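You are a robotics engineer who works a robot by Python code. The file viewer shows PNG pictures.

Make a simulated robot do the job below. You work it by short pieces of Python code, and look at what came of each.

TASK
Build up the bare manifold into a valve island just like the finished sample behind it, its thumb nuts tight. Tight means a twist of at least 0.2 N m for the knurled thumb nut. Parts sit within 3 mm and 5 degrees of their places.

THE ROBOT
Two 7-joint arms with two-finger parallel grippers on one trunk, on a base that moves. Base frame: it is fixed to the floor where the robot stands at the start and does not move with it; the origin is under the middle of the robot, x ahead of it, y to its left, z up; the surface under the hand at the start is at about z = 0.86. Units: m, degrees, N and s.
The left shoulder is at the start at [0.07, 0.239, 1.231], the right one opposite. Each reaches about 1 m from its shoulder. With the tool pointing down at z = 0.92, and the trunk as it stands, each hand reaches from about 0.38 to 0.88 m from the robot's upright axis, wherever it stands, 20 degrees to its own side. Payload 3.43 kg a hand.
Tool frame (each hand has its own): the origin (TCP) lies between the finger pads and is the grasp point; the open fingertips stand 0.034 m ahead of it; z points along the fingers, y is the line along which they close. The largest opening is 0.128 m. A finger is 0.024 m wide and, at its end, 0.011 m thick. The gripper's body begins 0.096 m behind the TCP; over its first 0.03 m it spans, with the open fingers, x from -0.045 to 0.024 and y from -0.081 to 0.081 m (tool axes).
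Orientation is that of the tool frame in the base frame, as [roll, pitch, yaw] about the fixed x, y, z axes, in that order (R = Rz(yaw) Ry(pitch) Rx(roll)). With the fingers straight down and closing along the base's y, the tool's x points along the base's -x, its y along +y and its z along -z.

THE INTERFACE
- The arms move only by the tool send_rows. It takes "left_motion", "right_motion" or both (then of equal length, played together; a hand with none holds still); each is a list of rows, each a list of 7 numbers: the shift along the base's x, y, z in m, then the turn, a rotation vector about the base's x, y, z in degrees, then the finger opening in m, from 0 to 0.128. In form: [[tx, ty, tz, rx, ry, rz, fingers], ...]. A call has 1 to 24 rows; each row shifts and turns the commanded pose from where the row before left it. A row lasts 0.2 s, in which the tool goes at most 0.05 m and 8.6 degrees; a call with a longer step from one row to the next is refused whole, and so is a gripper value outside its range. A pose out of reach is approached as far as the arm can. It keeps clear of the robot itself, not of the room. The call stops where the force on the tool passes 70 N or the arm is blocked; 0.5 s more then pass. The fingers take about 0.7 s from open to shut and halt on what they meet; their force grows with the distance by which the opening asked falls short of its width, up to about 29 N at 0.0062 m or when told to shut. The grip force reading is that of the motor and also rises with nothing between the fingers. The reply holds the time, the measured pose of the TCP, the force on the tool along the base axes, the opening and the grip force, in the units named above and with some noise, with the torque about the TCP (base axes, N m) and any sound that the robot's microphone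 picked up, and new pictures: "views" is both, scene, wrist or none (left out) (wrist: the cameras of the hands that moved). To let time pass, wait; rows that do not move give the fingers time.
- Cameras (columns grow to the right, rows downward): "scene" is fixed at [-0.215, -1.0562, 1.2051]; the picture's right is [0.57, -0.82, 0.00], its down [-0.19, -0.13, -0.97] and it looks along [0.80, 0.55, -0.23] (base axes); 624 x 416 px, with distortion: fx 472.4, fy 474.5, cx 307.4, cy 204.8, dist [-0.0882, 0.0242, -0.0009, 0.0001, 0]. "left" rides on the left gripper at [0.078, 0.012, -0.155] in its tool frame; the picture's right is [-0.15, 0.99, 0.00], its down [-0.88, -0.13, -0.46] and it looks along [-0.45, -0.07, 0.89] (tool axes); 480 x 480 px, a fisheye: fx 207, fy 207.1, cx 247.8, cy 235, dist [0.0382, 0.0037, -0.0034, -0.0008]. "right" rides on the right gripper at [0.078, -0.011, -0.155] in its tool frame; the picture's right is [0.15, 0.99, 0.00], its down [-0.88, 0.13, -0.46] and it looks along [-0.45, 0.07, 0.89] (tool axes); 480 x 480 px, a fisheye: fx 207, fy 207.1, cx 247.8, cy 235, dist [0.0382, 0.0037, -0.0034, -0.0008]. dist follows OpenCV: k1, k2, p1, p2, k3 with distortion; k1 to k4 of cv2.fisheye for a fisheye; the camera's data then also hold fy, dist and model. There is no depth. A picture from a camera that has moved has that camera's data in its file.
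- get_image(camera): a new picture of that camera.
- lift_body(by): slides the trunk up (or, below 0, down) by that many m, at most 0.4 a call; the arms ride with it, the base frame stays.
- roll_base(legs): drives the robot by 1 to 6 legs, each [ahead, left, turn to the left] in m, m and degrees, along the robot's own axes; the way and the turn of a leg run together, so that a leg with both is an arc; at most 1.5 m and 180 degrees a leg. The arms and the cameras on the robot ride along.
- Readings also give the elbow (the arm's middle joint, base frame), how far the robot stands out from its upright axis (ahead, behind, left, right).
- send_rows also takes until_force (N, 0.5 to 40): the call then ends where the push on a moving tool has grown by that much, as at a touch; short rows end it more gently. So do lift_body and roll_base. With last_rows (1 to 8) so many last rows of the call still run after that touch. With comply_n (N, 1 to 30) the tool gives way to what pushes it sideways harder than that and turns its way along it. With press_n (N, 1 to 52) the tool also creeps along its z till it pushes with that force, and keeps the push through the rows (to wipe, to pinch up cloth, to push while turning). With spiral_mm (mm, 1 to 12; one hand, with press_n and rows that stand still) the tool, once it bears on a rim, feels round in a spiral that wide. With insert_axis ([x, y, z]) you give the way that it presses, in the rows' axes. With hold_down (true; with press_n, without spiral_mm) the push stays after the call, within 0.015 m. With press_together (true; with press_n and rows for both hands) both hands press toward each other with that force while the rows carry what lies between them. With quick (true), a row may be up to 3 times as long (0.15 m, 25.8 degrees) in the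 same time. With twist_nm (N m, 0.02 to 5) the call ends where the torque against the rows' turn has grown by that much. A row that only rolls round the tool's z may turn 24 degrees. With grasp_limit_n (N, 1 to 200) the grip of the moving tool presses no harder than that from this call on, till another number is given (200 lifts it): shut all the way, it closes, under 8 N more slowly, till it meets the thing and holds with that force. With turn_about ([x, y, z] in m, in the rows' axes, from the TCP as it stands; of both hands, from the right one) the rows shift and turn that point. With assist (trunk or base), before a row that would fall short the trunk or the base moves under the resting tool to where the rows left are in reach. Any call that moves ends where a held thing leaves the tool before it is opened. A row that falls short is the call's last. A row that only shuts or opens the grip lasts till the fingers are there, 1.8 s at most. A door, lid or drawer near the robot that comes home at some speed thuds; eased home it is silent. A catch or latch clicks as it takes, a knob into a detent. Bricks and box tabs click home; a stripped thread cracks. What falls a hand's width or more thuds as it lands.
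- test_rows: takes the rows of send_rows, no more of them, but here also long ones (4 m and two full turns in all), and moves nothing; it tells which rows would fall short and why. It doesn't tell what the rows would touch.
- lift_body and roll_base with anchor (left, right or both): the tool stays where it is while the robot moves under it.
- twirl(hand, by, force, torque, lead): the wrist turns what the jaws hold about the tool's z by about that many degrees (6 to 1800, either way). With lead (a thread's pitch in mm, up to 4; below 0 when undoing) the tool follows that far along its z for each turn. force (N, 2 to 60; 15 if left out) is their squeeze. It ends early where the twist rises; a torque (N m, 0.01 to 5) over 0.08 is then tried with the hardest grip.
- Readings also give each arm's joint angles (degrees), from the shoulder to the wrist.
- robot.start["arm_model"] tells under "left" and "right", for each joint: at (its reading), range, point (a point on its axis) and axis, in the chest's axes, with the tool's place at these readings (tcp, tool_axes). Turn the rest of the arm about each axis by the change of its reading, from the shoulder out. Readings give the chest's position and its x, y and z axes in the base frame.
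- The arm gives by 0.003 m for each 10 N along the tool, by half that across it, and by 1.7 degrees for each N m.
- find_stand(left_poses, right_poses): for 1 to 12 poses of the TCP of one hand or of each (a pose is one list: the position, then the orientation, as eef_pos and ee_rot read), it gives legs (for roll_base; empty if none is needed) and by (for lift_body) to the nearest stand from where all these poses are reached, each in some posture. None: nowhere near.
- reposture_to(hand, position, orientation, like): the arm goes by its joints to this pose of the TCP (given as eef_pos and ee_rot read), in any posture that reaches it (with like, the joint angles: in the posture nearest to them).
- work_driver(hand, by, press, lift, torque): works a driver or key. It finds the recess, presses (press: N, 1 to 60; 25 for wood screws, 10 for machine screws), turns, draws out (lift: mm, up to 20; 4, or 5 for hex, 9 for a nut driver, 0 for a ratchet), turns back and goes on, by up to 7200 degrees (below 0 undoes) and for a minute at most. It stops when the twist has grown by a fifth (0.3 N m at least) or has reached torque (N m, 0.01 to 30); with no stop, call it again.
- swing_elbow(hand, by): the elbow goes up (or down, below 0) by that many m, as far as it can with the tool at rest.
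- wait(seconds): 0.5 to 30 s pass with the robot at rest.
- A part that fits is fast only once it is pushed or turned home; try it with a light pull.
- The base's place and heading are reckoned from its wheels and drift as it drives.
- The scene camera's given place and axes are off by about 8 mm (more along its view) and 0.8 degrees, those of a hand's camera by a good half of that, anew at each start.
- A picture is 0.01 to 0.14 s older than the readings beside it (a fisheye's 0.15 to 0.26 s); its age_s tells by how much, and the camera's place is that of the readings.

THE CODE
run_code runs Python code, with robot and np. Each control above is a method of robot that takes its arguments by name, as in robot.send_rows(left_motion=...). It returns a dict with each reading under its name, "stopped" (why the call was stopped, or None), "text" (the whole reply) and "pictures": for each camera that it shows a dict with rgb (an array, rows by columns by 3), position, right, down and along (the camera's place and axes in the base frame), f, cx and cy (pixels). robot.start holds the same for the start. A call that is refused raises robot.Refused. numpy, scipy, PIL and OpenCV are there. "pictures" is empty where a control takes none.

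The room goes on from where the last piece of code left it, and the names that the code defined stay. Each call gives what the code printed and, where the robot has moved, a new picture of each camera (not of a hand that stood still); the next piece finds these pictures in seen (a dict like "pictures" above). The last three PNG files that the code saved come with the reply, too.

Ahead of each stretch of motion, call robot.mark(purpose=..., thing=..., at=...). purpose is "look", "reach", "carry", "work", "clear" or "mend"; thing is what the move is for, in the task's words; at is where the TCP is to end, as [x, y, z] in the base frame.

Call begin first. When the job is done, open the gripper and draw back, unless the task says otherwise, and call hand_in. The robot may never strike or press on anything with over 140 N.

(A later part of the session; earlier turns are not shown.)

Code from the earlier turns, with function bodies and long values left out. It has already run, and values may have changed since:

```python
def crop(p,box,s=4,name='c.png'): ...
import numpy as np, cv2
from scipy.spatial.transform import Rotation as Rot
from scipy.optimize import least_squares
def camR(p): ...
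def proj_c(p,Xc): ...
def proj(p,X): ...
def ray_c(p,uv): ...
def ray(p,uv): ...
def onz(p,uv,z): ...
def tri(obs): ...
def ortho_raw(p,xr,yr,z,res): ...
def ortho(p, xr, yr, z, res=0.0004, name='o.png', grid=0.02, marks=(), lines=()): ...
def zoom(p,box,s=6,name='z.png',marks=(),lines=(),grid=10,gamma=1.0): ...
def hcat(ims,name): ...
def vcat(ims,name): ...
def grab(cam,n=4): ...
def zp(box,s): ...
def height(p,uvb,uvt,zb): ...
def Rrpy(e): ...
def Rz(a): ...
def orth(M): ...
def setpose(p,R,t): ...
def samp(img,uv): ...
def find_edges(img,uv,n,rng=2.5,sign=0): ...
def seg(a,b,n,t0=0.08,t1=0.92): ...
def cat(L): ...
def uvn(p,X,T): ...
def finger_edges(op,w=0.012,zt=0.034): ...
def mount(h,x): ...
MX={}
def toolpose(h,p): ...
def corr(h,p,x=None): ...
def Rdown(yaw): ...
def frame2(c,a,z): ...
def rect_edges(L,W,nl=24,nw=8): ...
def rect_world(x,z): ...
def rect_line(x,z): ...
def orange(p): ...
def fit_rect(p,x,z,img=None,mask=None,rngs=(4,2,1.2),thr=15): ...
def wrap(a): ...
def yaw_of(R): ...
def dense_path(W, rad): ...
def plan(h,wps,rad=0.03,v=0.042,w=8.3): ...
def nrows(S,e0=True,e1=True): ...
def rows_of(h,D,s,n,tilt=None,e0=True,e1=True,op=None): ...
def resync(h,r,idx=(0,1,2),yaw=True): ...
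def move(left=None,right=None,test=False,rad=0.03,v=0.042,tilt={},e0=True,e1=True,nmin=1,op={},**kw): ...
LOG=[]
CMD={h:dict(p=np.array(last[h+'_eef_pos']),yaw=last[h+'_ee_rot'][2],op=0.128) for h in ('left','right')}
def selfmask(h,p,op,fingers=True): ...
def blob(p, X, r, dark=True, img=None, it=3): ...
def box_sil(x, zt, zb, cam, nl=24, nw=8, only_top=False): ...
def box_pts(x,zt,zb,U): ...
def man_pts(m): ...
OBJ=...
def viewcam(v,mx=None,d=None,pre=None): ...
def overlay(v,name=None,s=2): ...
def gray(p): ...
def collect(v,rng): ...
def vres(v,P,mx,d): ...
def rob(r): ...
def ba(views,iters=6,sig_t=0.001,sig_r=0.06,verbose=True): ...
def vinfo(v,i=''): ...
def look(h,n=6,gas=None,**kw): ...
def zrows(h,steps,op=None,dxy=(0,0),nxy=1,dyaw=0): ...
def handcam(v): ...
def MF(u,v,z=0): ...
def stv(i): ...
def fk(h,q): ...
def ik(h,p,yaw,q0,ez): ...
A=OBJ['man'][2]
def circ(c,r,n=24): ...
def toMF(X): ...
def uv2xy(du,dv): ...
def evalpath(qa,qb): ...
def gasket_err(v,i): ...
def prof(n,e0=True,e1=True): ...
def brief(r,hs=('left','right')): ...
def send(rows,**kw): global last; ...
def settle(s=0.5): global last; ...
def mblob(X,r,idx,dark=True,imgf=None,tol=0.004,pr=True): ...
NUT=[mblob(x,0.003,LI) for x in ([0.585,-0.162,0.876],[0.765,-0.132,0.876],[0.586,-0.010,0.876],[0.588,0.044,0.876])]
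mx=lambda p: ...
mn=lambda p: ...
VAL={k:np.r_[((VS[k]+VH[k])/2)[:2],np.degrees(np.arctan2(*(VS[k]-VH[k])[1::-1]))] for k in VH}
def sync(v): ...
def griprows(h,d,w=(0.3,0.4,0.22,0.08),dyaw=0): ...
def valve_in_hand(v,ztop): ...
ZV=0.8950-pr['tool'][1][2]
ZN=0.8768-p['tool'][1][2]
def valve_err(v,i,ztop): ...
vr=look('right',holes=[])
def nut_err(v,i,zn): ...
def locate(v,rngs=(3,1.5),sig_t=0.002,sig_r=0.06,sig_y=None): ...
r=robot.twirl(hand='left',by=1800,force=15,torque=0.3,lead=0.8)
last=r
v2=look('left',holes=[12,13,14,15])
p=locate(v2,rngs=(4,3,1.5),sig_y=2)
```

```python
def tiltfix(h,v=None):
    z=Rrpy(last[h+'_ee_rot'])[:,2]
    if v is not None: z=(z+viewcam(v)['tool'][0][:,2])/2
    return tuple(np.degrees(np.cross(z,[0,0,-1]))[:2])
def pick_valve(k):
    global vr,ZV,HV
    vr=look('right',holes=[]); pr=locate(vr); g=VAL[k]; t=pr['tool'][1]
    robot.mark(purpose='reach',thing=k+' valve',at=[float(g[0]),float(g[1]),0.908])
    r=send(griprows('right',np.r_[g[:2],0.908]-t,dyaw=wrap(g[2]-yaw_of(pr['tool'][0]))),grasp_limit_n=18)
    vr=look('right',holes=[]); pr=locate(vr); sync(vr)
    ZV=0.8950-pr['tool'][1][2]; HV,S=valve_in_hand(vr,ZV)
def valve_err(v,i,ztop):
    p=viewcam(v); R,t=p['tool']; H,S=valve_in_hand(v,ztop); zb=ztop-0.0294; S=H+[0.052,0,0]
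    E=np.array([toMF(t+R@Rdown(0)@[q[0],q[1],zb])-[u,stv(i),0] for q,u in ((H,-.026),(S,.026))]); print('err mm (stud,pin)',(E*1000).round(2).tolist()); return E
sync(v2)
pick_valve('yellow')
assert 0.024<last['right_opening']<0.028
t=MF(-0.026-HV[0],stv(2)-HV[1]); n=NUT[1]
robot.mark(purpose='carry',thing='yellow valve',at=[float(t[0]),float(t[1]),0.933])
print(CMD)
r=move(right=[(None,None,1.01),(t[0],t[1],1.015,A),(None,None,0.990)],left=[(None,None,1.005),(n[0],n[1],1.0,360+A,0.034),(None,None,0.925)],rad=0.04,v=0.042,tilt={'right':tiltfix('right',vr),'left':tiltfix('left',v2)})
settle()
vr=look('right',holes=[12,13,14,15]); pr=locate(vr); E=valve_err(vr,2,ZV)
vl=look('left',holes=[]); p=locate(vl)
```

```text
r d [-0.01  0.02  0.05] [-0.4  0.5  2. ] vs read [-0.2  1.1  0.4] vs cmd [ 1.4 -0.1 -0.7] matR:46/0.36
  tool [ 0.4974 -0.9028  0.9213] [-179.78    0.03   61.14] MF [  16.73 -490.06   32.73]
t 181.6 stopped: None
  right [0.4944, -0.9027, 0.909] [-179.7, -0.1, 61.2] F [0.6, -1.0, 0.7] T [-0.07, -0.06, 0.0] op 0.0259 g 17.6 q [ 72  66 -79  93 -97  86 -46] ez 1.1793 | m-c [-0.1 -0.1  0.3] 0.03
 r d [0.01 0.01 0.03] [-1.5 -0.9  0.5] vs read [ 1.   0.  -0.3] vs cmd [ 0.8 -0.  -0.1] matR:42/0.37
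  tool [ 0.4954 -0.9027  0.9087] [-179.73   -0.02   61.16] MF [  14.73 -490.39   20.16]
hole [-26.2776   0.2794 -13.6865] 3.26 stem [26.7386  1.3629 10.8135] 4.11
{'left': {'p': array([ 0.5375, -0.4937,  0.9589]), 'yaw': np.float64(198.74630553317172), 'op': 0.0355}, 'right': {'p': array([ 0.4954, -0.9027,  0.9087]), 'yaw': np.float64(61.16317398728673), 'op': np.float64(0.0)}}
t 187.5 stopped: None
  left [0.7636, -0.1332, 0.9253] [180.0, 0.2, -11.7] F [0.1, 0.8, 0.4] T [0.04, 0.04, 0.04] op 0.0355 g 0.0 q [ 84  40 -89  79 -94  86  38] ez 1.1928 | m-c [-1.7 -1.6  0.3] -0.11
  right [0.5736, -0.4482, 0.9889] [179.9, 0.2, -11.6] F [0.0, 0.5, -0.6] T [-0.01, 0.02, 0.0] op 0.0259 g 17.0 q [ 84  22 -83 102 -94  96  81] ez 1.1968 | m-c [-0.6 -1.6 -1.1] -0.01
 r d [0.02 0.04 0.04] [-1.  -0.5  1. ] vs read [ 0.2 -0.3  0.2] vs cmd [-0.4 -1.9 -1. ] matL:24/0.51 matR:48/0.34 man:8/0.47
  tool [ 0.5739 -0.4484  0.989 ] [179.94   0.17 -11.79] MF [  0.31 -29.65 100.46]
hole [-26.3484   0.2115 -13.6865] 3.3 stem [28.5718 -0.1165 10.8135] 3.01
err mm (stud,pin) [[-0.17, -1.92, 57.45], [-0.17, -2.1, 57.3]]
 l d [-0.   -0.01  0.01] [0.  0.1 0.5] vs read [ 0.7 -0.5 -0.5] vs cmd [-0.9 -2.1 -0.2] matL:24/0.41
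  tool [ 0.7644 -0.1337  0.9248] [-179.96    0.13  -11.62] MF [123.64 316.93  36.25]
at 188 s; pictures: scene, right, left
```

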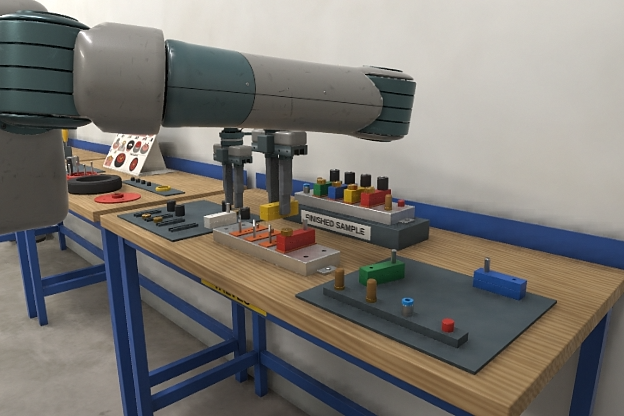

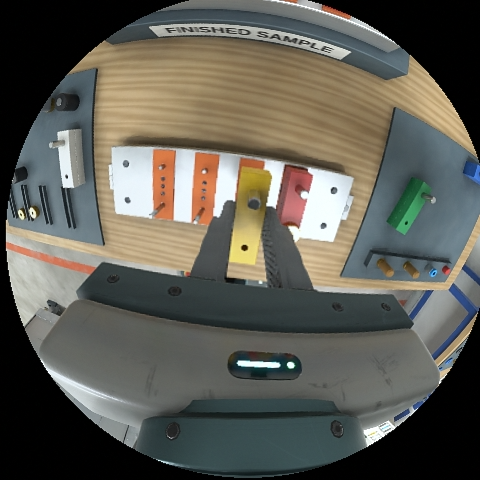

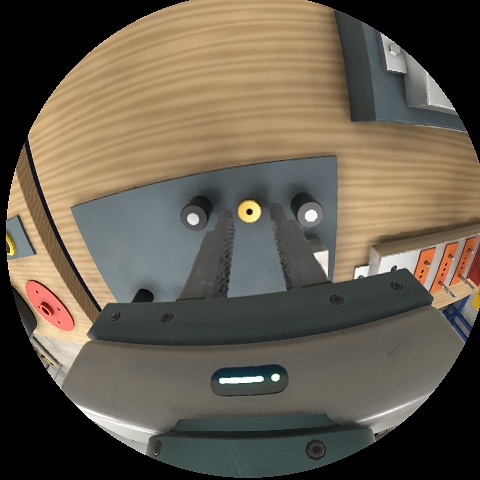

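```python
def lower_valve(i,E,holes=(12,13,14,15)):
    global vr
    e=E.mean(0); D=e[2]-0.0028
    steps=np.array([-0.0015,-0.002,-0.002,-0.002,-0.0015,-0.0015,-0.0015,-0.002,-0.002,-0.002,-0.0025]+[-0.0033]*4+[-0.003,-0.0025,-0.002,-0.002,-0.0025,-0.0025,-0.0025,-0.002,-0.0012])
    steps*=(D+0.0006)/-steps.sum()
    dyaw=-np.degrees((E[1,1]-E[0,1])/0.052)
    r=send(zrows('right',steps,dxy=uv2xy(-0.0003-e[0],-e[1]),nxy=2,dyaw=dyaw),until_force=12)
    vr=look('right',holes=holes); pr=locate(vr); E=valve_err(vr,i,ZV)
    zoom(pr,(80,130,360,290),5,'a.png')
    zoom(grab('scene',2),(220,200,330,265),11,'b.png'); return E
E=lower_valve(2,E)
```

```text
t 193.1 stopped: None
  right [0.5732, -0.4455, 0.9357] [179.8, 0.2, -11.3] F [-0.1, -2.7, -0.1] T [-0.1, -0.01, -0.02] op 0.0259 g 17.4 q [ 80  21 -85 101 -99  93  80] ez 1.1637 | m-c [-1.3 -0.9  0.9] 0.1
 r d [-0.02  0.06  0.02] [-1.3 -0.6  1. ] vs read [ 1.3 -0.5  0.4] vs cmd [-0.  -1.4  1.3] matL:17/0.28 matR:16/0.27 man:8/0.65
  tool [ 0.5745 -0.446   0.9361] [179.72   0.22 -11.38] MF [  0.39 -27.14  47.59]
hole [-27.1312  -0.2116 -13.6865] 3.52 stem [27.2579  1.3027 10.8135] 3.25
err mm (stud,pin) [[-0.9, -0.2, 4.61], [-0.9, -0.01, 4.4]]
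at 193 s; pictures: scene, right, a.png, b.png
```

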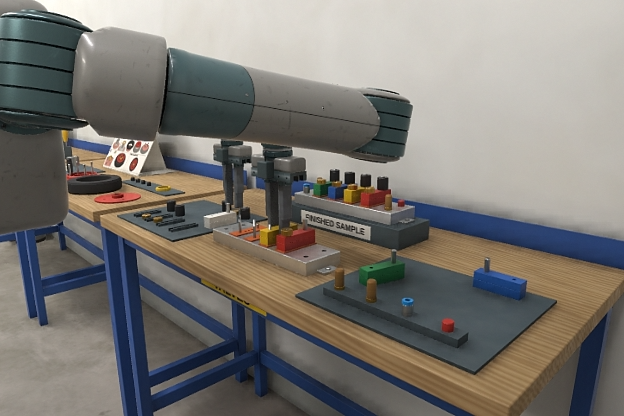

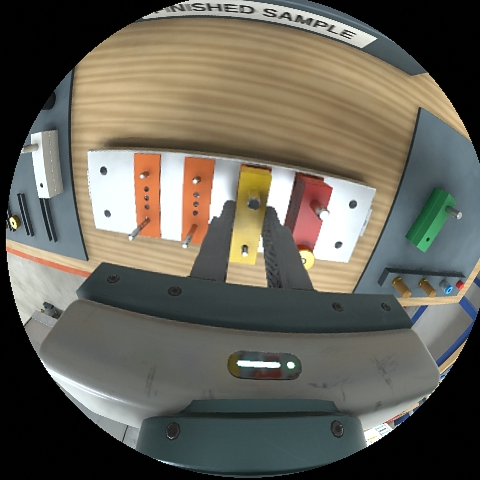

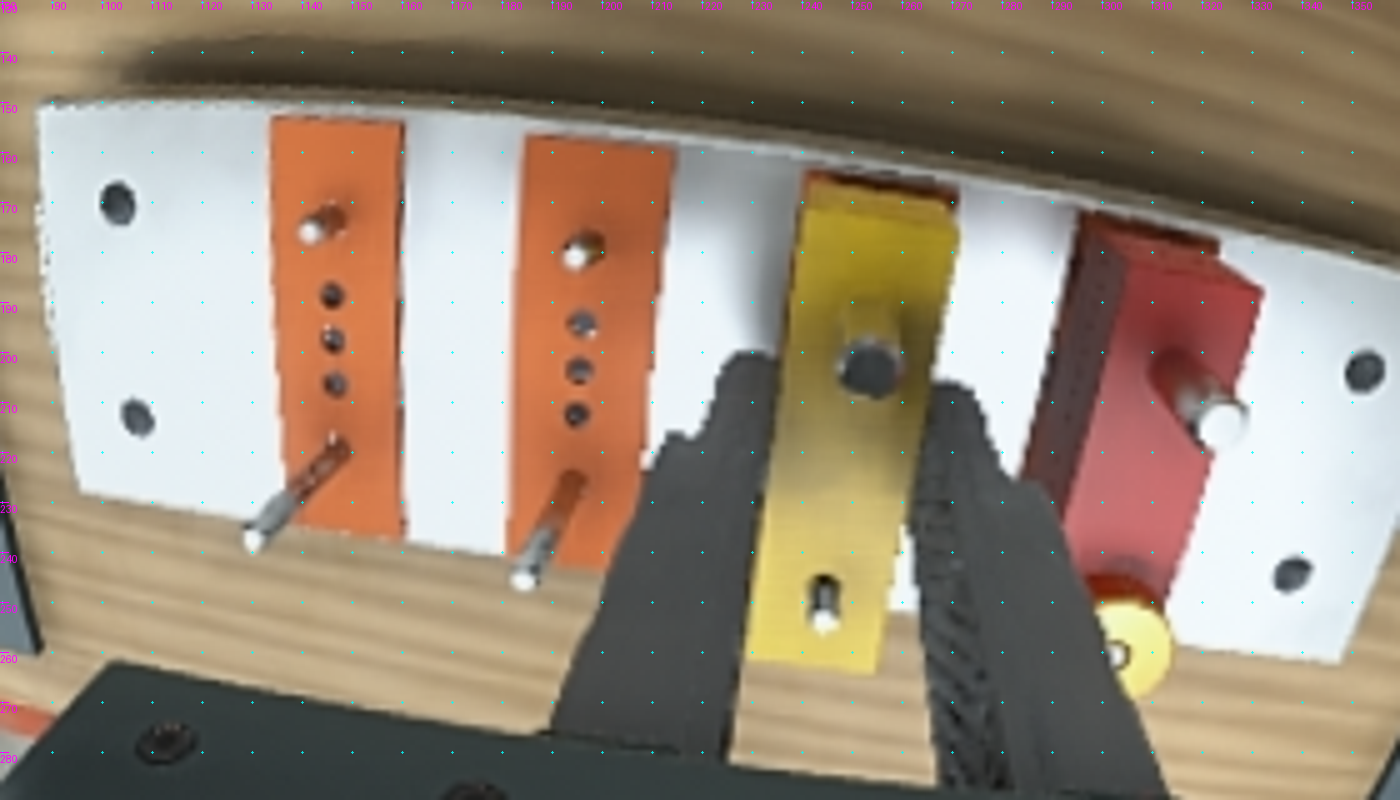

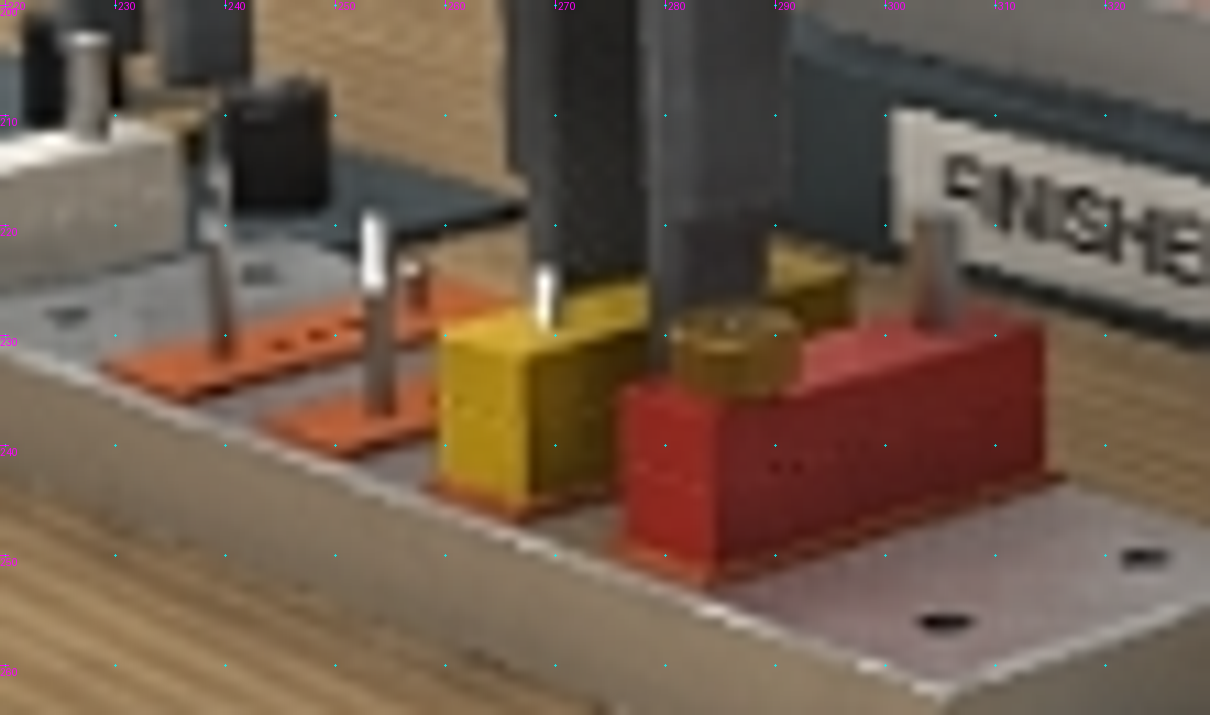

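```python
def release_and_nut(n,dz,dxy=(0,0),op=0.038):
    global vl,ZN,NB
    vl=look('left',holes=[]); p=locate(vl); B,c,rr=blob(p,np.r_[n[:2],0.8768],0.003); t=p['tool'][1]; print('nut',B,c,rr)
    robot.mark(purpose='reach',thing='thumb nut',at=[float(B[0]),float(B[1]),0.9025])
    rows=griprows('left',np.r_[B[:2],0.9025]-t,w=(0.15,0.3,0.3,0.17,0.08))
    for j,a in enumerate((0.5,0.5,0,0,0)): rows['left'][j][0]=float((B[0]-t[0])*a); rows['left'][j][1]=float((B[1]-t[1])*a)
    rows['right']=[[dxy[0]/3,dxy[1]/3,dz/3,0,0,0,0.0]]*3+[[0,0,0,0,0,0,0.0]]*2+[[0,0,0,0,0,0,op]]*2
    r=send(rows,grasp_limit_n=18)
    if r['left_grasp_force']<12: settle(); brief(last,['left'])
    vl=look('left',holes=[]); p=locate(vl); sync(vl); ZN=0.8768-p['tool'][1][2]; NB,c,rr=blob(handcam(vl),[0,0,ZN],0.003); print('nut in hand',NB*1000,c,rr)
def nut_over_and_next(i,k):
    global vl,vr,E
    assert 0.021<last['left_opening']<0.025 and last['right_opening']>0.034
    vr=look('right',holes=[12,13,14,15]); locate(vr); sync(vr)
    g=VAL[k]; t=MF(-0.026-NB[0],stv(i)-NB[1])
    robot.mark(purpose='carry',thing='thumb nut',at=[float(t[0]),float(t[1]),0.963])
    r=move(right=[(None,None,1.015),(g[0],g[1],1.0,g[2],0.042),(None,None,0.922)],left=[(None,None,1.012),(t[0],t[1],1.015,360+A),(None,None,0.984)],rad=0.04,v=0.042,tilt={'right':tiltfix('right',vr),'left':tiltfix('left',vl)})
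    settle()
    vl=look('left',holes=[12,13,14,15]); p=locate(vl); E=nut_err(vl,i,ZN)
release_and_nut(NUT[1],-0.002,(0,-0.0003))
nut_over_and_next(2,'blue')
```

```text
l d [-0.   -0.01  0.  ] [-0.  -0.1  0.4] vs read [ 0.7 -0.7 -0.6] vs cmd [-1.1 -2.5 -0.2] matL:24/0.47
  tool [ 0.7642 -0.1341  0.9248] [-179.95    0.13  -11.63] MF [123.51 316.49  36.3 ]
nut [ 0.7654 -0.1319  0.8768] 182.61725 0.003330253536473841
t 195.2 stopped: None
  left [0.7658, -0.1305, 0.9028] [-179.8, 0.1, -11.6] F [-0.2, 0.0, 0.6] T [0.0, 0.02, 0.0] op 0.0236 g 15.7 q [ 82  40 -90  78 -96  84  38] ez 1.1852 | m-c [-0.7 -1.1  0.1] -0.01
  right [0.5735, -0.445, 0.9319] [179.9, 0.1, -11.3] F [-0.2, -0.6, 0.0] T [0.0, 0.01, -0.02] op 0.0378 g 0.1 q [  80   21  -86  101 -100   92   80] ez 1.16 | m-c [-1.  -0.1 -0.9] 0.1
 l d [-0.   -0.01 -0.01] [-0.1 -0.4 -0.6] vs read [ 1.7 -1.5  0.3] vs cmd [ 1.  -2.6  0.4] matL:22/0.36
  tool [ 0.7675 -0.132   0.9031] [-179.8    -0.05  -11.62] MF [126.39 319.26  14.55]
nut in hand [ -0.0524   0.1789 -26.2823] 184.65317 0.0033403119555919136
 r d [0.01 0.04 0.05] [-1.6 -1.3  0. ] vs read [ 0.6 -0.1 -1. ] vs cmd [-0.4 -0.2 -1.9] matL:16/0.36 matR:14/0.36 man:8/0.45
  tool [ 0.5741 -0.4451  0.9309] [179.87   0.09 -11.37] MF [ -0.12 -26.3   42.42]
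t 200.1 stopped: None
  left [0.5491, -0.4378, 0.9844] [-179.9, 0.2, -11.5] F [-0.3, 0.4, -1.7] T [0.01, -0.03, 0.01] op 0.0235 g 15.9 q [ 88  12 -89 100 -92  91  87] ez 1.2185 | m-c [0.5 3.4 0.4] 0.09
  right [0.619, -0.9073, 0.9228] [-179.7, 0.0, 77.1] F [-0.6, -0.8, -0.2] T [-0.01, -0.01, 0.02] op 0.0407 g 0.1 q [ 80  50 -83  66 -96  87 -72] ez 1.1859 | m-c [ 0.9 -1.9  0.8] -0.04
 l d [-0.02  0.01 -0.03] [-0.2  1.1  1.2] vs read [-0.1 -1.2  0.4] vs cmd [0.4 2.  0.7] matL:35/0.40 matR:24/0.41 man:8/0.40
  tool [ 0.5489 -0.4392  0.9847] [-179.94    0.13  -11.62] MF [-25.97 -25.6   96.14]
nut in hand [ -0.5287   0.2156 -26.2823] 2.95 err mm [-0.58  2.12 58.86]
at 201 s; pictures: scene, right, left
```

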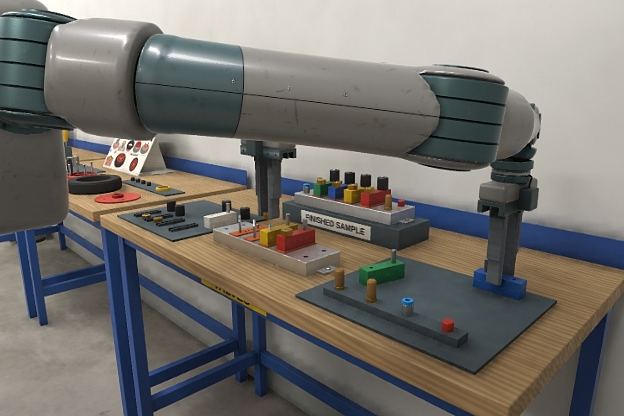

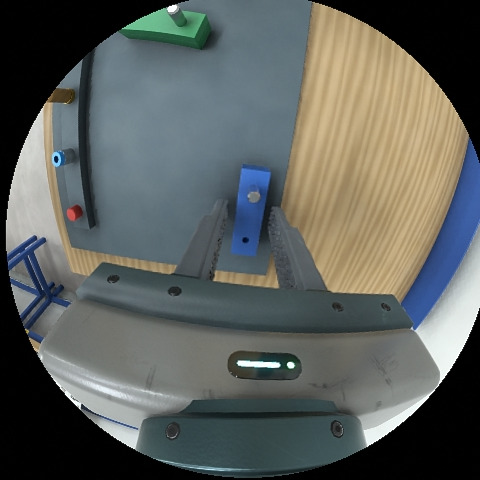

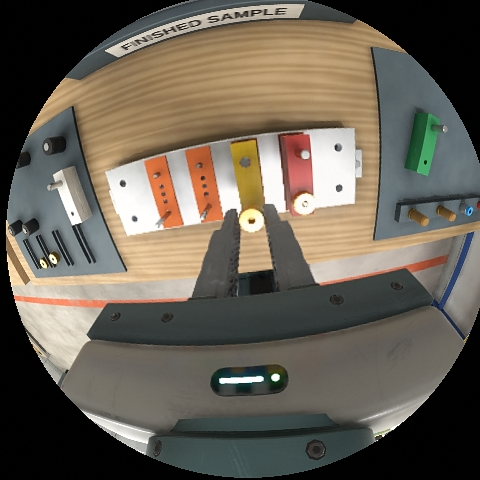

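```python
def nut_down(i,E):
    global vl
    D=E[2]-0.0367
    steps=[-0.0015,-0.002,-0.0025,-0.0025,-0.002]+[-0.0015]*int((D-0.0105)/0.0015+0.5)+[-0.001]*7
    r=send(zrows('left',steps,dxy=uv2xy(-E[0]-0.00025,-E[1]),nxy=2),until_force=5)
    vl=look('left',holes=[12,13,14,15]); p=locate(vl); E=nut_err(vl,i,ZN)
    hcat([zoom(p,(200,170,300,260),6,None),zoom(grab('scene',2),(225,200,305,255),10,None)],'a.png'); return E
def nut_tighten(i):
    global last,v2
    t=MF(-0.026,stv(i))
    robot.mark(purpose='work',thing='thumb nut',at=[float(t[0]),float(t[1]),0.959])
    rows={'left':[[0,0,-0.0007,0,0,-6,0.0]]+[[0,0,0,0,0,-15,0.0]]+[[0,0,0,0,0,-20,0.0]]*10+[[0,0,0,0,0,-12,0.0]]}
    r=send(rows,press_n=4,twist_nm=0.25)
    assert not r['stopped']
    r=robot.twirl(hand='left',by=1800,force=15,torque=0.3,lead=0.8); last=r
    brief(r,['left']); q7=r['left_joint angles'][6]
    resync('left',r); c=CMD['left']; c['op']=r['left_opening']; c['yaw']+=360*round((q7-85+348.4-c['yaw'])/360)
    v2=look('left',holes=[12,13,14,15]); p=locate(v2,rngs=(4,3,1.5),sig_y=2)
    hcat([zoom(p,(200,170,300,260),6,None),zoom(grab('scene',2),(225,200,305,255),10,None)],'b.png')
E=nut_down(2,E)
if abs(E[2]-0.0367)<0.0015: nut_tighten(2)
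```

```text
t 203.1 stopped: stopped in row 10 (left hand): the force on the tool changed by as much as was asked; the commanded pose now lies on the row's line, as far along as the tool got
  left [0.546, -0.4442, 0.9716] [-179.9, 0.3, -11.6] F [0.0, 0.2, -0.3] T [0.02, -0.01, 0.0] op 0.0237 g 17.5 q [ 87  12 -90  99 -93  90  87] ez 1.2121 | m-c [-2.5 -0.9 17.1] -0.01
 l d [-0.07  0.01  0.04] [-0.1 -0.3  0.3] vs read [ 0.8  0.7 -0.4] vs cmd [-1.7 -0.2 -0.4] matL:30/0.37 matR:24/0.34 man:8/0.55
  tool [ 0.5468 -0.4435  0.9712] [-179.84    0.17  -11.66] MF [-27.22 -30.25  82.65]
nut in hand [ -0.5774   0.2628 -26.2823] 3.02 err mm [-1.91 -2.42 45.37]
at 203 s; pictures: scene, left, a.png
```

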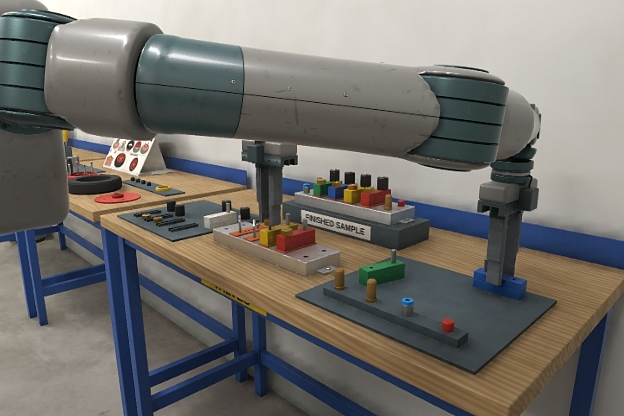

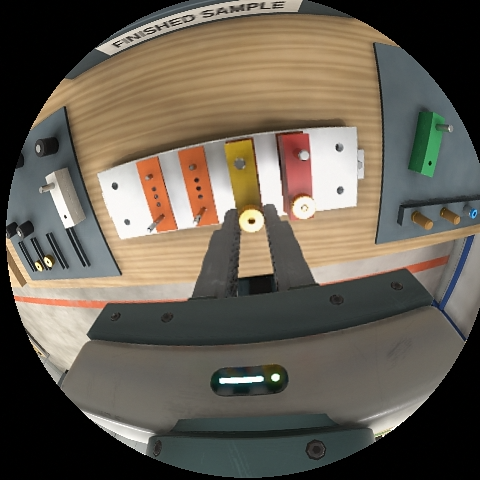

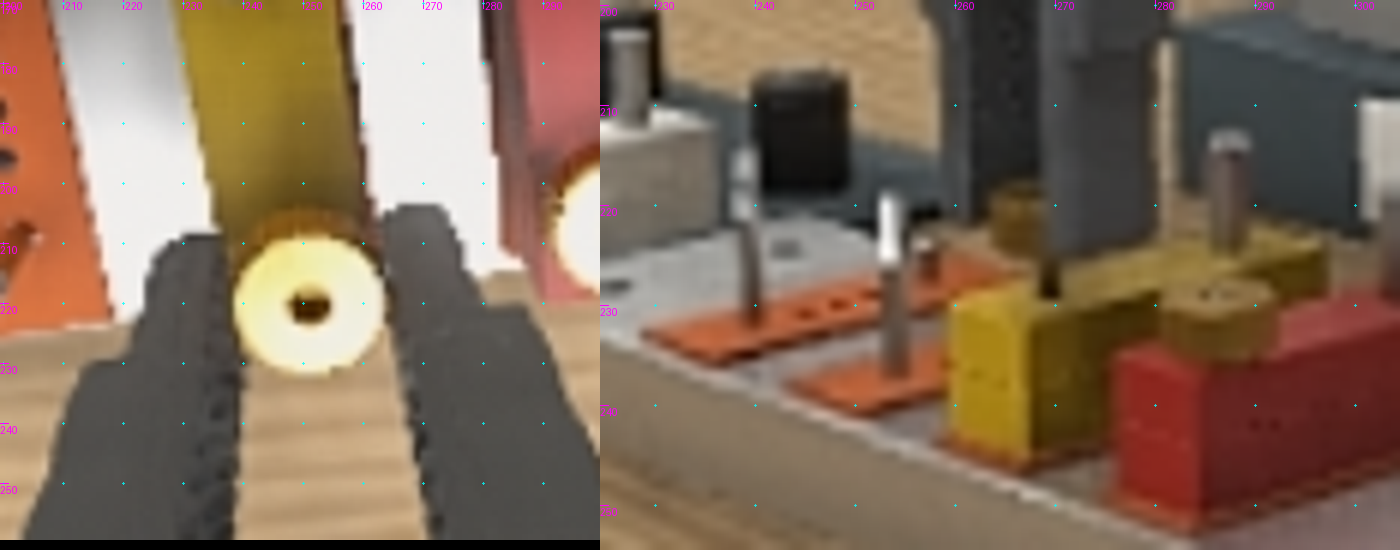

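```python
t=MF(-0.026,stv(2))
robot.mark(purpose='mend',thing='thumb nut',at=[float(t[0]),float(t[1]),0.972])
d=uv2xy(0.0016,0.0023)
r=send({'left':[[d[0]*.2,d[1]*.2,0.001,0,0,0,0.0],[d[0]*.5,d[1]*.5,0,0,0,0,0.0],[d[0]*.3,d[1]*.3,0,0,0,0,0.0]]})
settle(); brief(last,['left'])
vl=look('left',holes=[12,13,14,15]); p=locate(vl); E=nut_err(vl,2,ZN)
for a,b,c in LOG[-6:]: print(a['t'],a['chest position'],a['chest axes'][2],a['trunk travel left (down, up)'],a['left_joint angles'],a['robot x, y, heading'])
```

```text
t 203.9 stopped: None
  left [0.5477, -0.441, 0.9733] [-179.9, 0.3, -11.6] F [0.7, -0.4, -0.4] T [-0.02, 0.0, 0.01] op 0.0237 g 16.9 q [ 87  12 -89  99 -93  91  86] ez 1.2124 | m-c [-2.8  0.4  0.7] -0.01
t 204.4 stopped: None
  left [0.5477, -0.4411, 0.9732] [-179.9, 0.3, -11.5] F [0.4, 0.2, -0.6] T [-0.03, 0.01, 0.0] op 0.0237 g 16.9 q [ 87  12 -89  99 -93  91  86] ez 1.2124 | m-c [-2.8  0.3  0.6] 0.09
 l d [-0.    0.01 -0.01] [-1.2  0.5  0.7] vs read [1.6 0.4 0. ] vs cmd [-1.2  0.7  0.6] matL:31/0.26 matR:24/0.36 man:8/0.42
  tool [ 0.5493 -0.4407  0.9732] [-179.86    0.16  -11.6 ] MF [-25.35 -27.03  84.68]
nut in hand [ -0.6483   0.2442 -26.2823] 2.98 err mm [-0.11  0.77 47.4 ]
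187.5 [0.0233, -0.3003, 1.2322] [0.0049, -0.0003, 1.0] [-0.713, 0.227] [83.5, 39.9, -89.3, 79.1, -94.3, 85.6, 38.5] [0.0163, -0.3024, -10.8]
193.1 [0.0231, -0.3004, 1.2323] [0.0048, -0.0004, 1.0] [-0.713, 0.227] [83.5, 39.9, -89.3, 79.1, -94.3, 85.6, 38.5] [0.0163, -0.3024, -10.8]
195.2 [0.0231, -0.2999, 1.2323] [0.0048, 0.0, 1.0] [-0.713, 0.227] [81.8, 39.6, -89.7, 77.9, -95.5, 83.8, 37.9] [0.0163, -0.3024, -10.8]
200.1 [0.0228, -0.3019, 1.2331] [0.0043, -0.0024, 1.0] [-0.713, 0.227] [87.9, 12.3, -88.8, 99.7, -91.9, 91.1, 86.6] [0.0163, -0.3024, -10.8]
203.1 [0.0229, -0.3021, 1.233] [0.0043, -0.0025, 1.0] [-0.714, 0.226] [86.9, 11.7, -89.5, 99.3, -93.0, 90.4, 86.9] [0.0163, -0.3024, -10.8]
203.9 [0.0228, -0.3019, 1.2331] [0.0043, -0.0024, 1.0] [-0.714, 0.226] [87.0, 12.0, -89.4, 99.3, -92.8, 90.6, 86.4] [0.0163, -0.3025, -10.8]
at 204 s; pictures: scene
```

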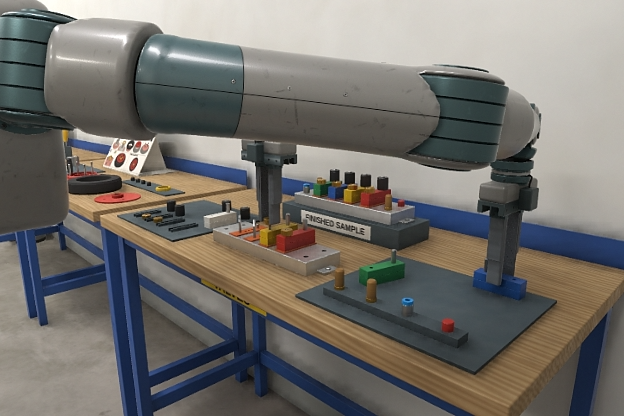

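```python
def nut_down2(i,E,k=0.7):
    global vl
    D=E[2]-0.0367
    steps=[-0.0004,-0.0008]+[-0.0013]*int((D-0.0012)/0.0013+0.5)+[-0.001]*6
    r=send(zrows('left',steps,dxy=k*uv2xy(-E[0]-0.00025,-E[1]),nxy=1),until_force=5)
    vl=look('left',holes=[12,13,14,15]); p=locate(vl); E=nut_err(vl,i,ZN)
    hcat([zoom(p,(200,170,300,260),6,None),zoom(grab('scene',2),(225,200,305,255),10,None)],'a.png'); return E
robot.mark(purpose='carry',thing='thumb nut',at=[float(t[0]),float(t[1]),0.963])
E=nut_down2(2,E)
if abs(E[2]-0.0367)<0.0015: nut_tighten(2)
```

```text
t 207.0 stopped: stopped in row 10 (left hand): the force on the tool changed by as much as was asked; the commanded pose now lies on the row's line, as far along as the tool got
  left [0.549, -0.4412, 0.964] [179.5, 0.1, -11.5] F [0.9, -2.5, 0.7] T [-0.08, -0.03, -0.02] op 0.0228 g 17.4 q [ 86  12 -90 100 -94  90  87] ez 1.2068 | m-c [-1.3  0.7  7.7] 0.09
 l d [-0.07  0.04 -0.07] [-2.1  0.5 -0.3] vs read [ 0.2  0.2 -0.2] vs cmd [-1.1  0.9 -0.2] matL:28/0.32 matR:24/0.56 man:8/0.44
  tool [ 0.5492 -0.441   0.9638] [179.48  -0.16 -11.6 ] MF [-25.35 -27.33  75.31]
nut in hand [ -2.039   -0.0655 -26.2823] 2.56 err mm [-1.28 -0.27 38.02]
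t 210.6 stopped: None
  left [0.5495, -0.4419, 0.9623] [-179.8, 0.2, 115.7] F [0.2, -4.0, 1.9] T [-0.21, 0.05, 0.04] op 0.0226 g 17.1 q [  88   12  -93  100  -92   87 -146] ez 1.2218 | m-c [-0.8  0.  -1. ] 0.29
t 273.4 stopped: the twist at the wrist rose to the torque asked for
  >> fingers rolled: 1236.0
  >> strokes: 10
  >> stopped: the twist at the wrist rose to the torque asked for
  left [0.5489, -0.441, 0.961] [179.6, -0.2, -163.1] F [-0.4, -0.7, 0.3] T [-0.03, -0.02, 0.04] op 0.0353 g 0.1 q [ 84  12 -88  99 -95  92 -65] ez 1.1941 | m-c [-1.4  0.9 -1.3] 81.49
 l d [ 0.05 -0.04 -0.18] [-0.5  1.4 -0.7] vs read [ 0.   0.1 -0.6] vs cmd [ 0.   0.1 -0.6] matL:30/0.29 matR:21/0.44 man:6/0.80
  tool [ 0.5489 -0.4409  0.9604] [ 179.59   -0.21 -163.29] MF [-25.65 -27.27  71.88]
at 273 s; pictures: scene, left, a.png, b.png
```

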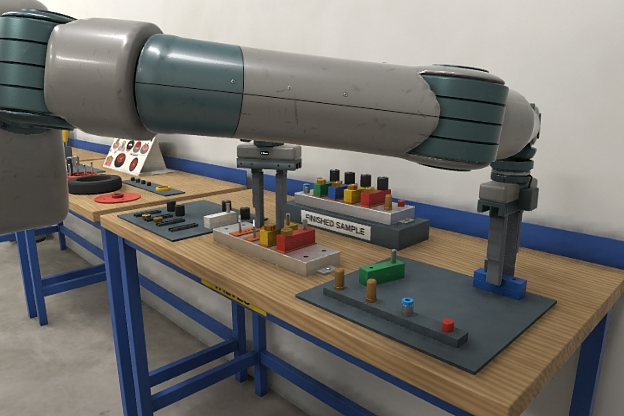

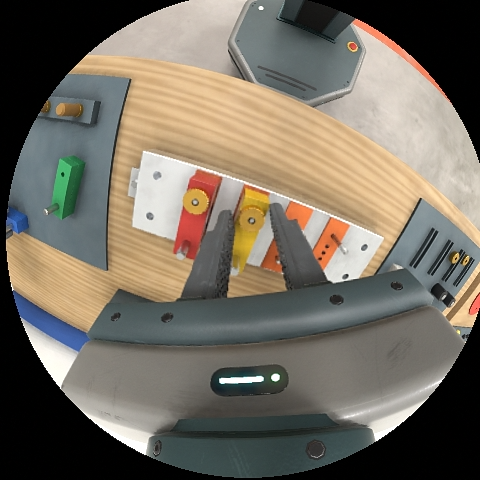

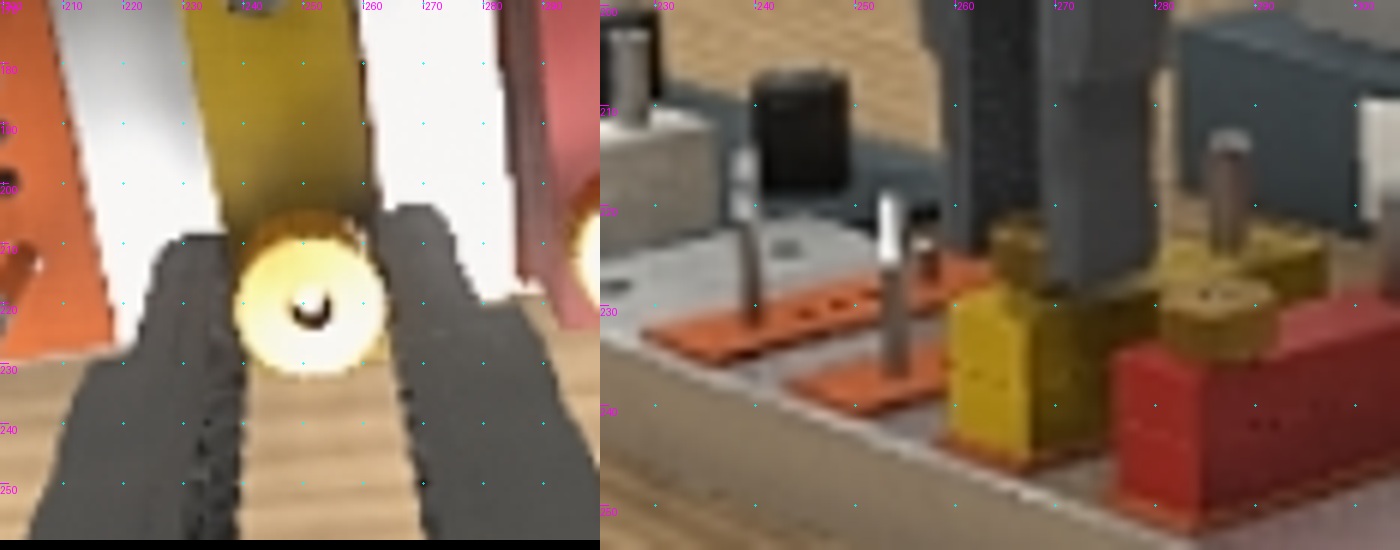

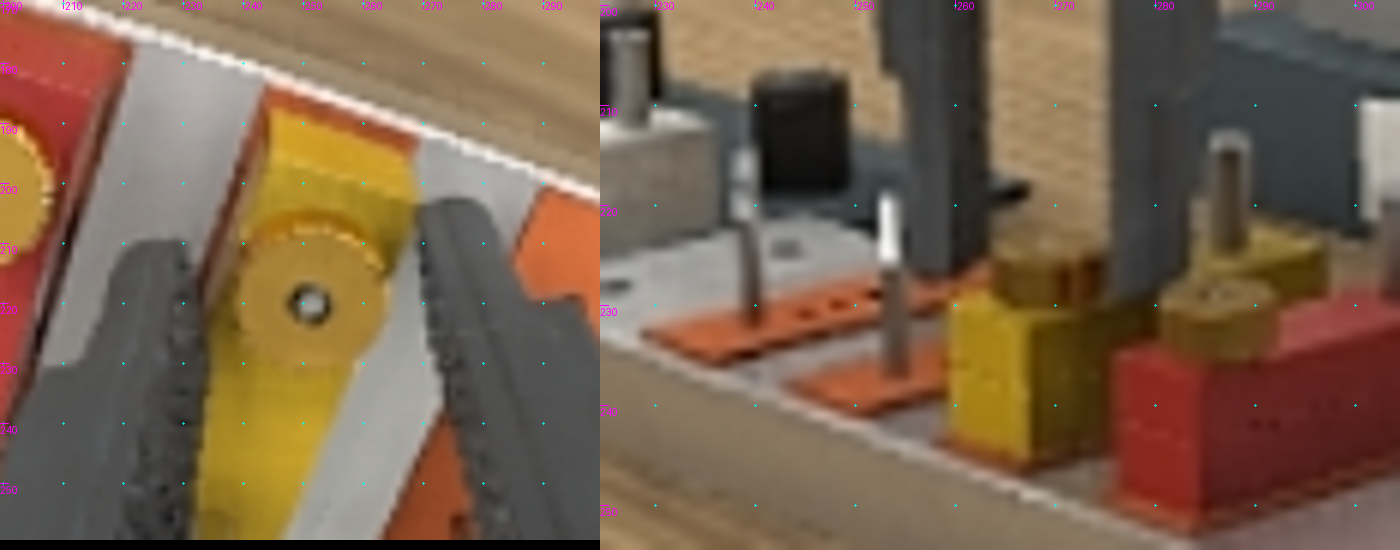

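```python
def move(left=None,right=None,test=False,rad=0.04,v=0.043,tilt={},e0=True,e1=True,nmin=1,op={},tail=(),**kw):
    pl={}
    for h,w in (('left',left),('right',right)):
        if w is None: continue
        w=[list(q) for q in w]
        if tail: w[-1][2]+=sum(tail)
        pl[h]=plan(h,w,rad,v)
    n=max(nmin,max(nrows(s[-1],e0,e1) for D,s in pl.values()))
    rows={h:rows_of(h,D,s,n,tilt.get(h),e0,e1,op.get(h)) for h,(D,s) in pl.items()}
    for h in rows: rows[h]+=[[0,0,-float(a),0,0,0,rows[h][-1][6]] for a in tail]
    n+=len(tail)
    if test:
        print(n,'rows'); print(robot.test_rows(**{h+'_motion':v[:24] for h,v in rows.items()})['text']); return rows
    assert n<=24,n
    return send(rows,**kw)
TAIL=(0.0025,0.002,0.0015,0.001)
sync(v2)
pick_valve('blue')
assert 0.024<last['right_opening']<0.028
t=MF(-0.0263-HV[0],stv(1)-HV[1]); n=NUT[2]
robot.mark(purpose='carry',thing='blue valve',at=[float(t[0]),float(t[1]),0.933])
print(CMD)
r=move(right=[(None,None,1.015),(t[0],t[1],1.025,A),(None,None,0.989)],left=[(None,None,1.005),(n[0],n[1],1.0,270+A,0.034),(None,None,0.922)],v=0.047,tail=TAIL,tilt={'right':tiltfix('right',vr),'left':tiltfix('left',v2)})
settle()
vr=look('right',holes=[12,13,14,15]); pr=locate(vr); E=valve_err(vr,1,ZV)
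vl=look('left',holes=[]); p=locate(vl)
zoom(p,(170,140,330,290),6,'a.png')
```

```text
r d [-0.02 -0.03  0.05] [-2.3  0.5  1.1] vs read [-1.9  1.2 -0.3] vs cmd [-0.7 -0.8  0.7] matR:45/0.74
  tool [ 0.6174 -0.9062  0.9227] [-179.83    0.08   76.93] MF [ 135.02 -469.27   34.2 ]
t 275.5 stopped: None
  right [0.6186, -0.9076, 0.9085] [-179.9, 0.1, 77.1] F [0.0, -0.8, -0.1] T [0.01, 0.04, 0.0] op 0.026 g 16.9 q [ 79  49 -83  66 -96  86 -72] ez 1.1776 | m-c [-0.2 -3.   1.2] -0.25
 r d [-0.01  0.01  0.07] [-1.1  0.   2.4] vs read [-0.3  2.1  0.4] vs cmd [-0.6 -0.9  1.6] matR:29/0.61
  tool [ 0.6183 -0.9055  0.9089] [-179.92    0.2    76.99] MF [ 135.71 -468.49   20.35]
hole [-25.5559   0.2204 -13.8763] 3.12 stem [26.9679  0.4185 10.6237] 4.83
{'left': {'p': array([ 0.5489, -0.4409,  0.9604]), 'yaw': np.float64(196.71172865179892), 'op': 0.0353}, 'right': {'p': array([ 0.6183, -0.9055,  0.9089]), 'yaw': np.float64(76.99284592580729), 'op': np.float64(0.0)}}
t 281.1 stopped: None
  left [0.5873, -0.0103, 0.922] [-179.8, 0.1, -101.3] F [-0.5, 0.6, 0.3] T [-0.02, -0.01, -0.03] op 0.0353 g 0.0 q [ 76  68 -85 117 -99  85 -41] ez 1.1925 | m-c [1.2 0.8 0. ] 0.29
  right [0.585, -0.3951, 0.9886] [-179.9, 0.1, -11.5] F [0.4, -0.6, -1.5] T [0.0, 0.02, 0.01] op 0.026 g 17.1 q [ 84  15 -83  97 -96  96  82] ez 1.1971 | m-c [ 0.7 -2.6 -0.4] 0.09
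 r d [ 0.06  0.01 -0.  ] [-1.6  0.7  0.8] vs read [ 0.3  0.4 -0. ] vs cmd [ 0.8 -0.5 -1.7] matL:21/0.48 matR:36/0.42 man:8/0.28
  tool [ 0.585  -0.393   0.9873] [-179.98    0.14  -11.49] MF [ 0.11 26.91 98.76]
hole [-25.5717   0.1573 -13.8763] 3.18 stem [28.8641  0.5805 10.6237] 3.11
err mm (stud,pin) [[0.43, -0.43, 55.55], [0.43, -0.33, 55.42]]
 l d [-0.06  0.03  0.06] [ 0.4 -1.1  0.3] vs read [-0.8 -1.1 -0.6] vs cmd [-0.4 -1.5  1.3] matL:56/0.57
  tool [ 0.5857 -0.0126  0.9233] [-179.8    -0.04 -101.42] MF [-75.75 399.68  34.77]
at 282 s; pictures: scene, right, left, a.png
```

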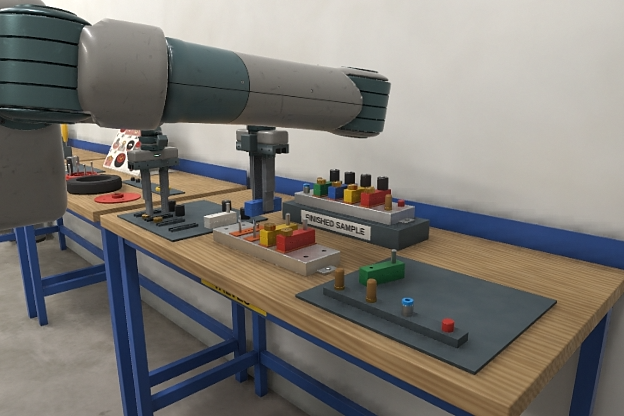

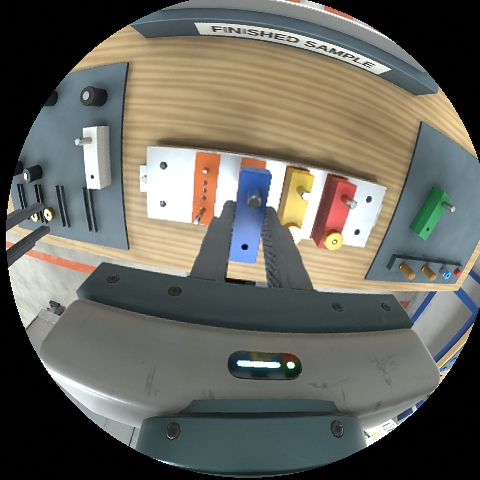

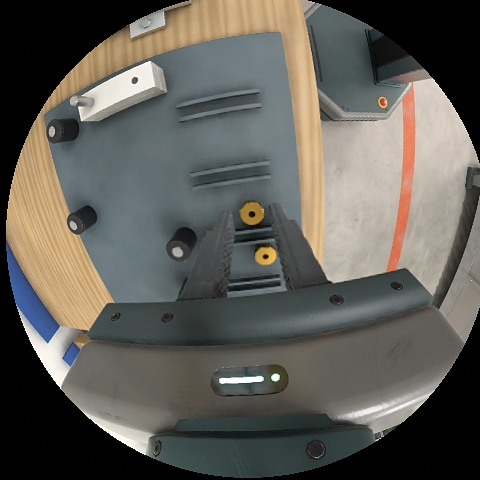

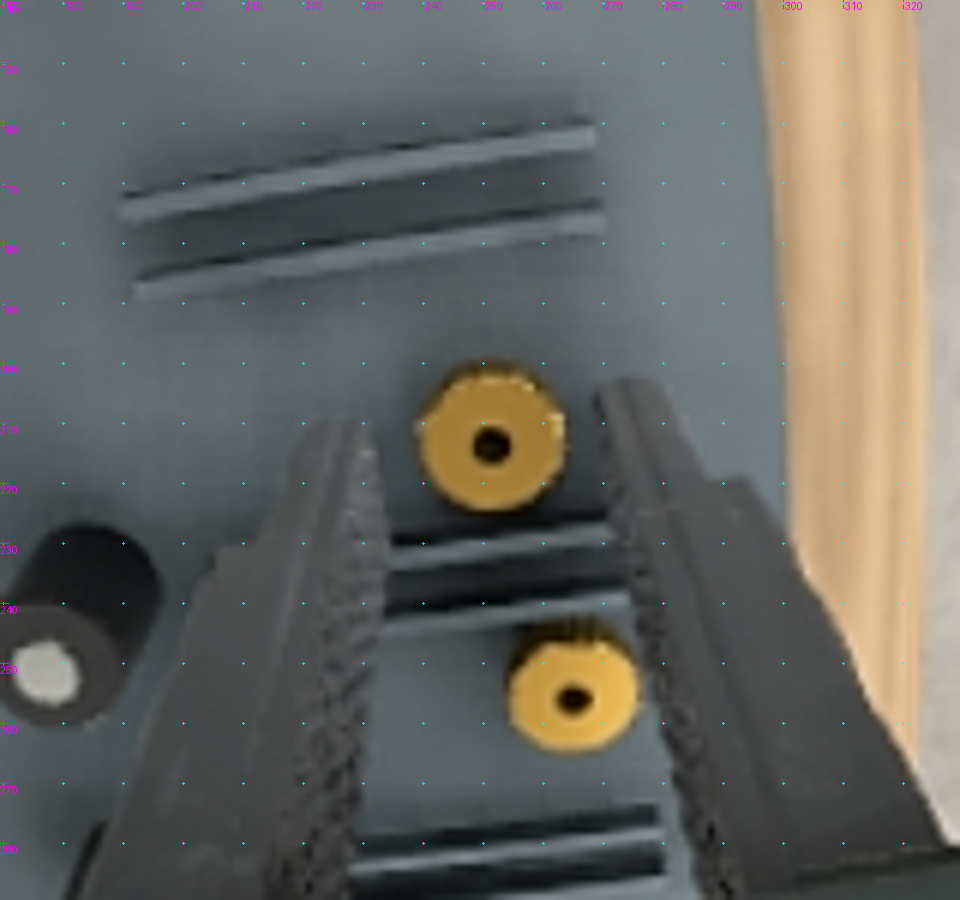

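```python
E=lower_valve(1,E)
```

```text
t 286.7 stopped: None
  right [0.5834, -0.3932, 0.9352] [-179.8, 0.1, -11.6] F [1.5, 2.7, -0.3] T [0.08, 0.0, -0.1] op 0.026 g 17.2 q [  80   15  -86   96 -100   92   82] ez 1.1645 | m-c [-0.2 -1.2 -0.5] 0.1
 r d [ 0.   -0.    0.03] [-1.  -1.1  0.8] vs read [0.4 0.2 0.5] vs cmd [ 0.2 -1.1 -0. ] matL:16/0.51 matR:14/0.60 man:8/0.13
  tool [ 0.5838 -0.393   0.9357] [-179.83    0.25  -11.62] MF [-1.11 26.6  47.15]
hole [-25.652   -0.1623 -13.8763] 3.11 stem [28.9079  1.264  10.6237] 3.08
err mm (stud,pin) [[-0.95, -0.89, 3.99], [-0.95, -0.9, 3.76]]
at 287 s; pictures: scene, right, a.png, b.png
```

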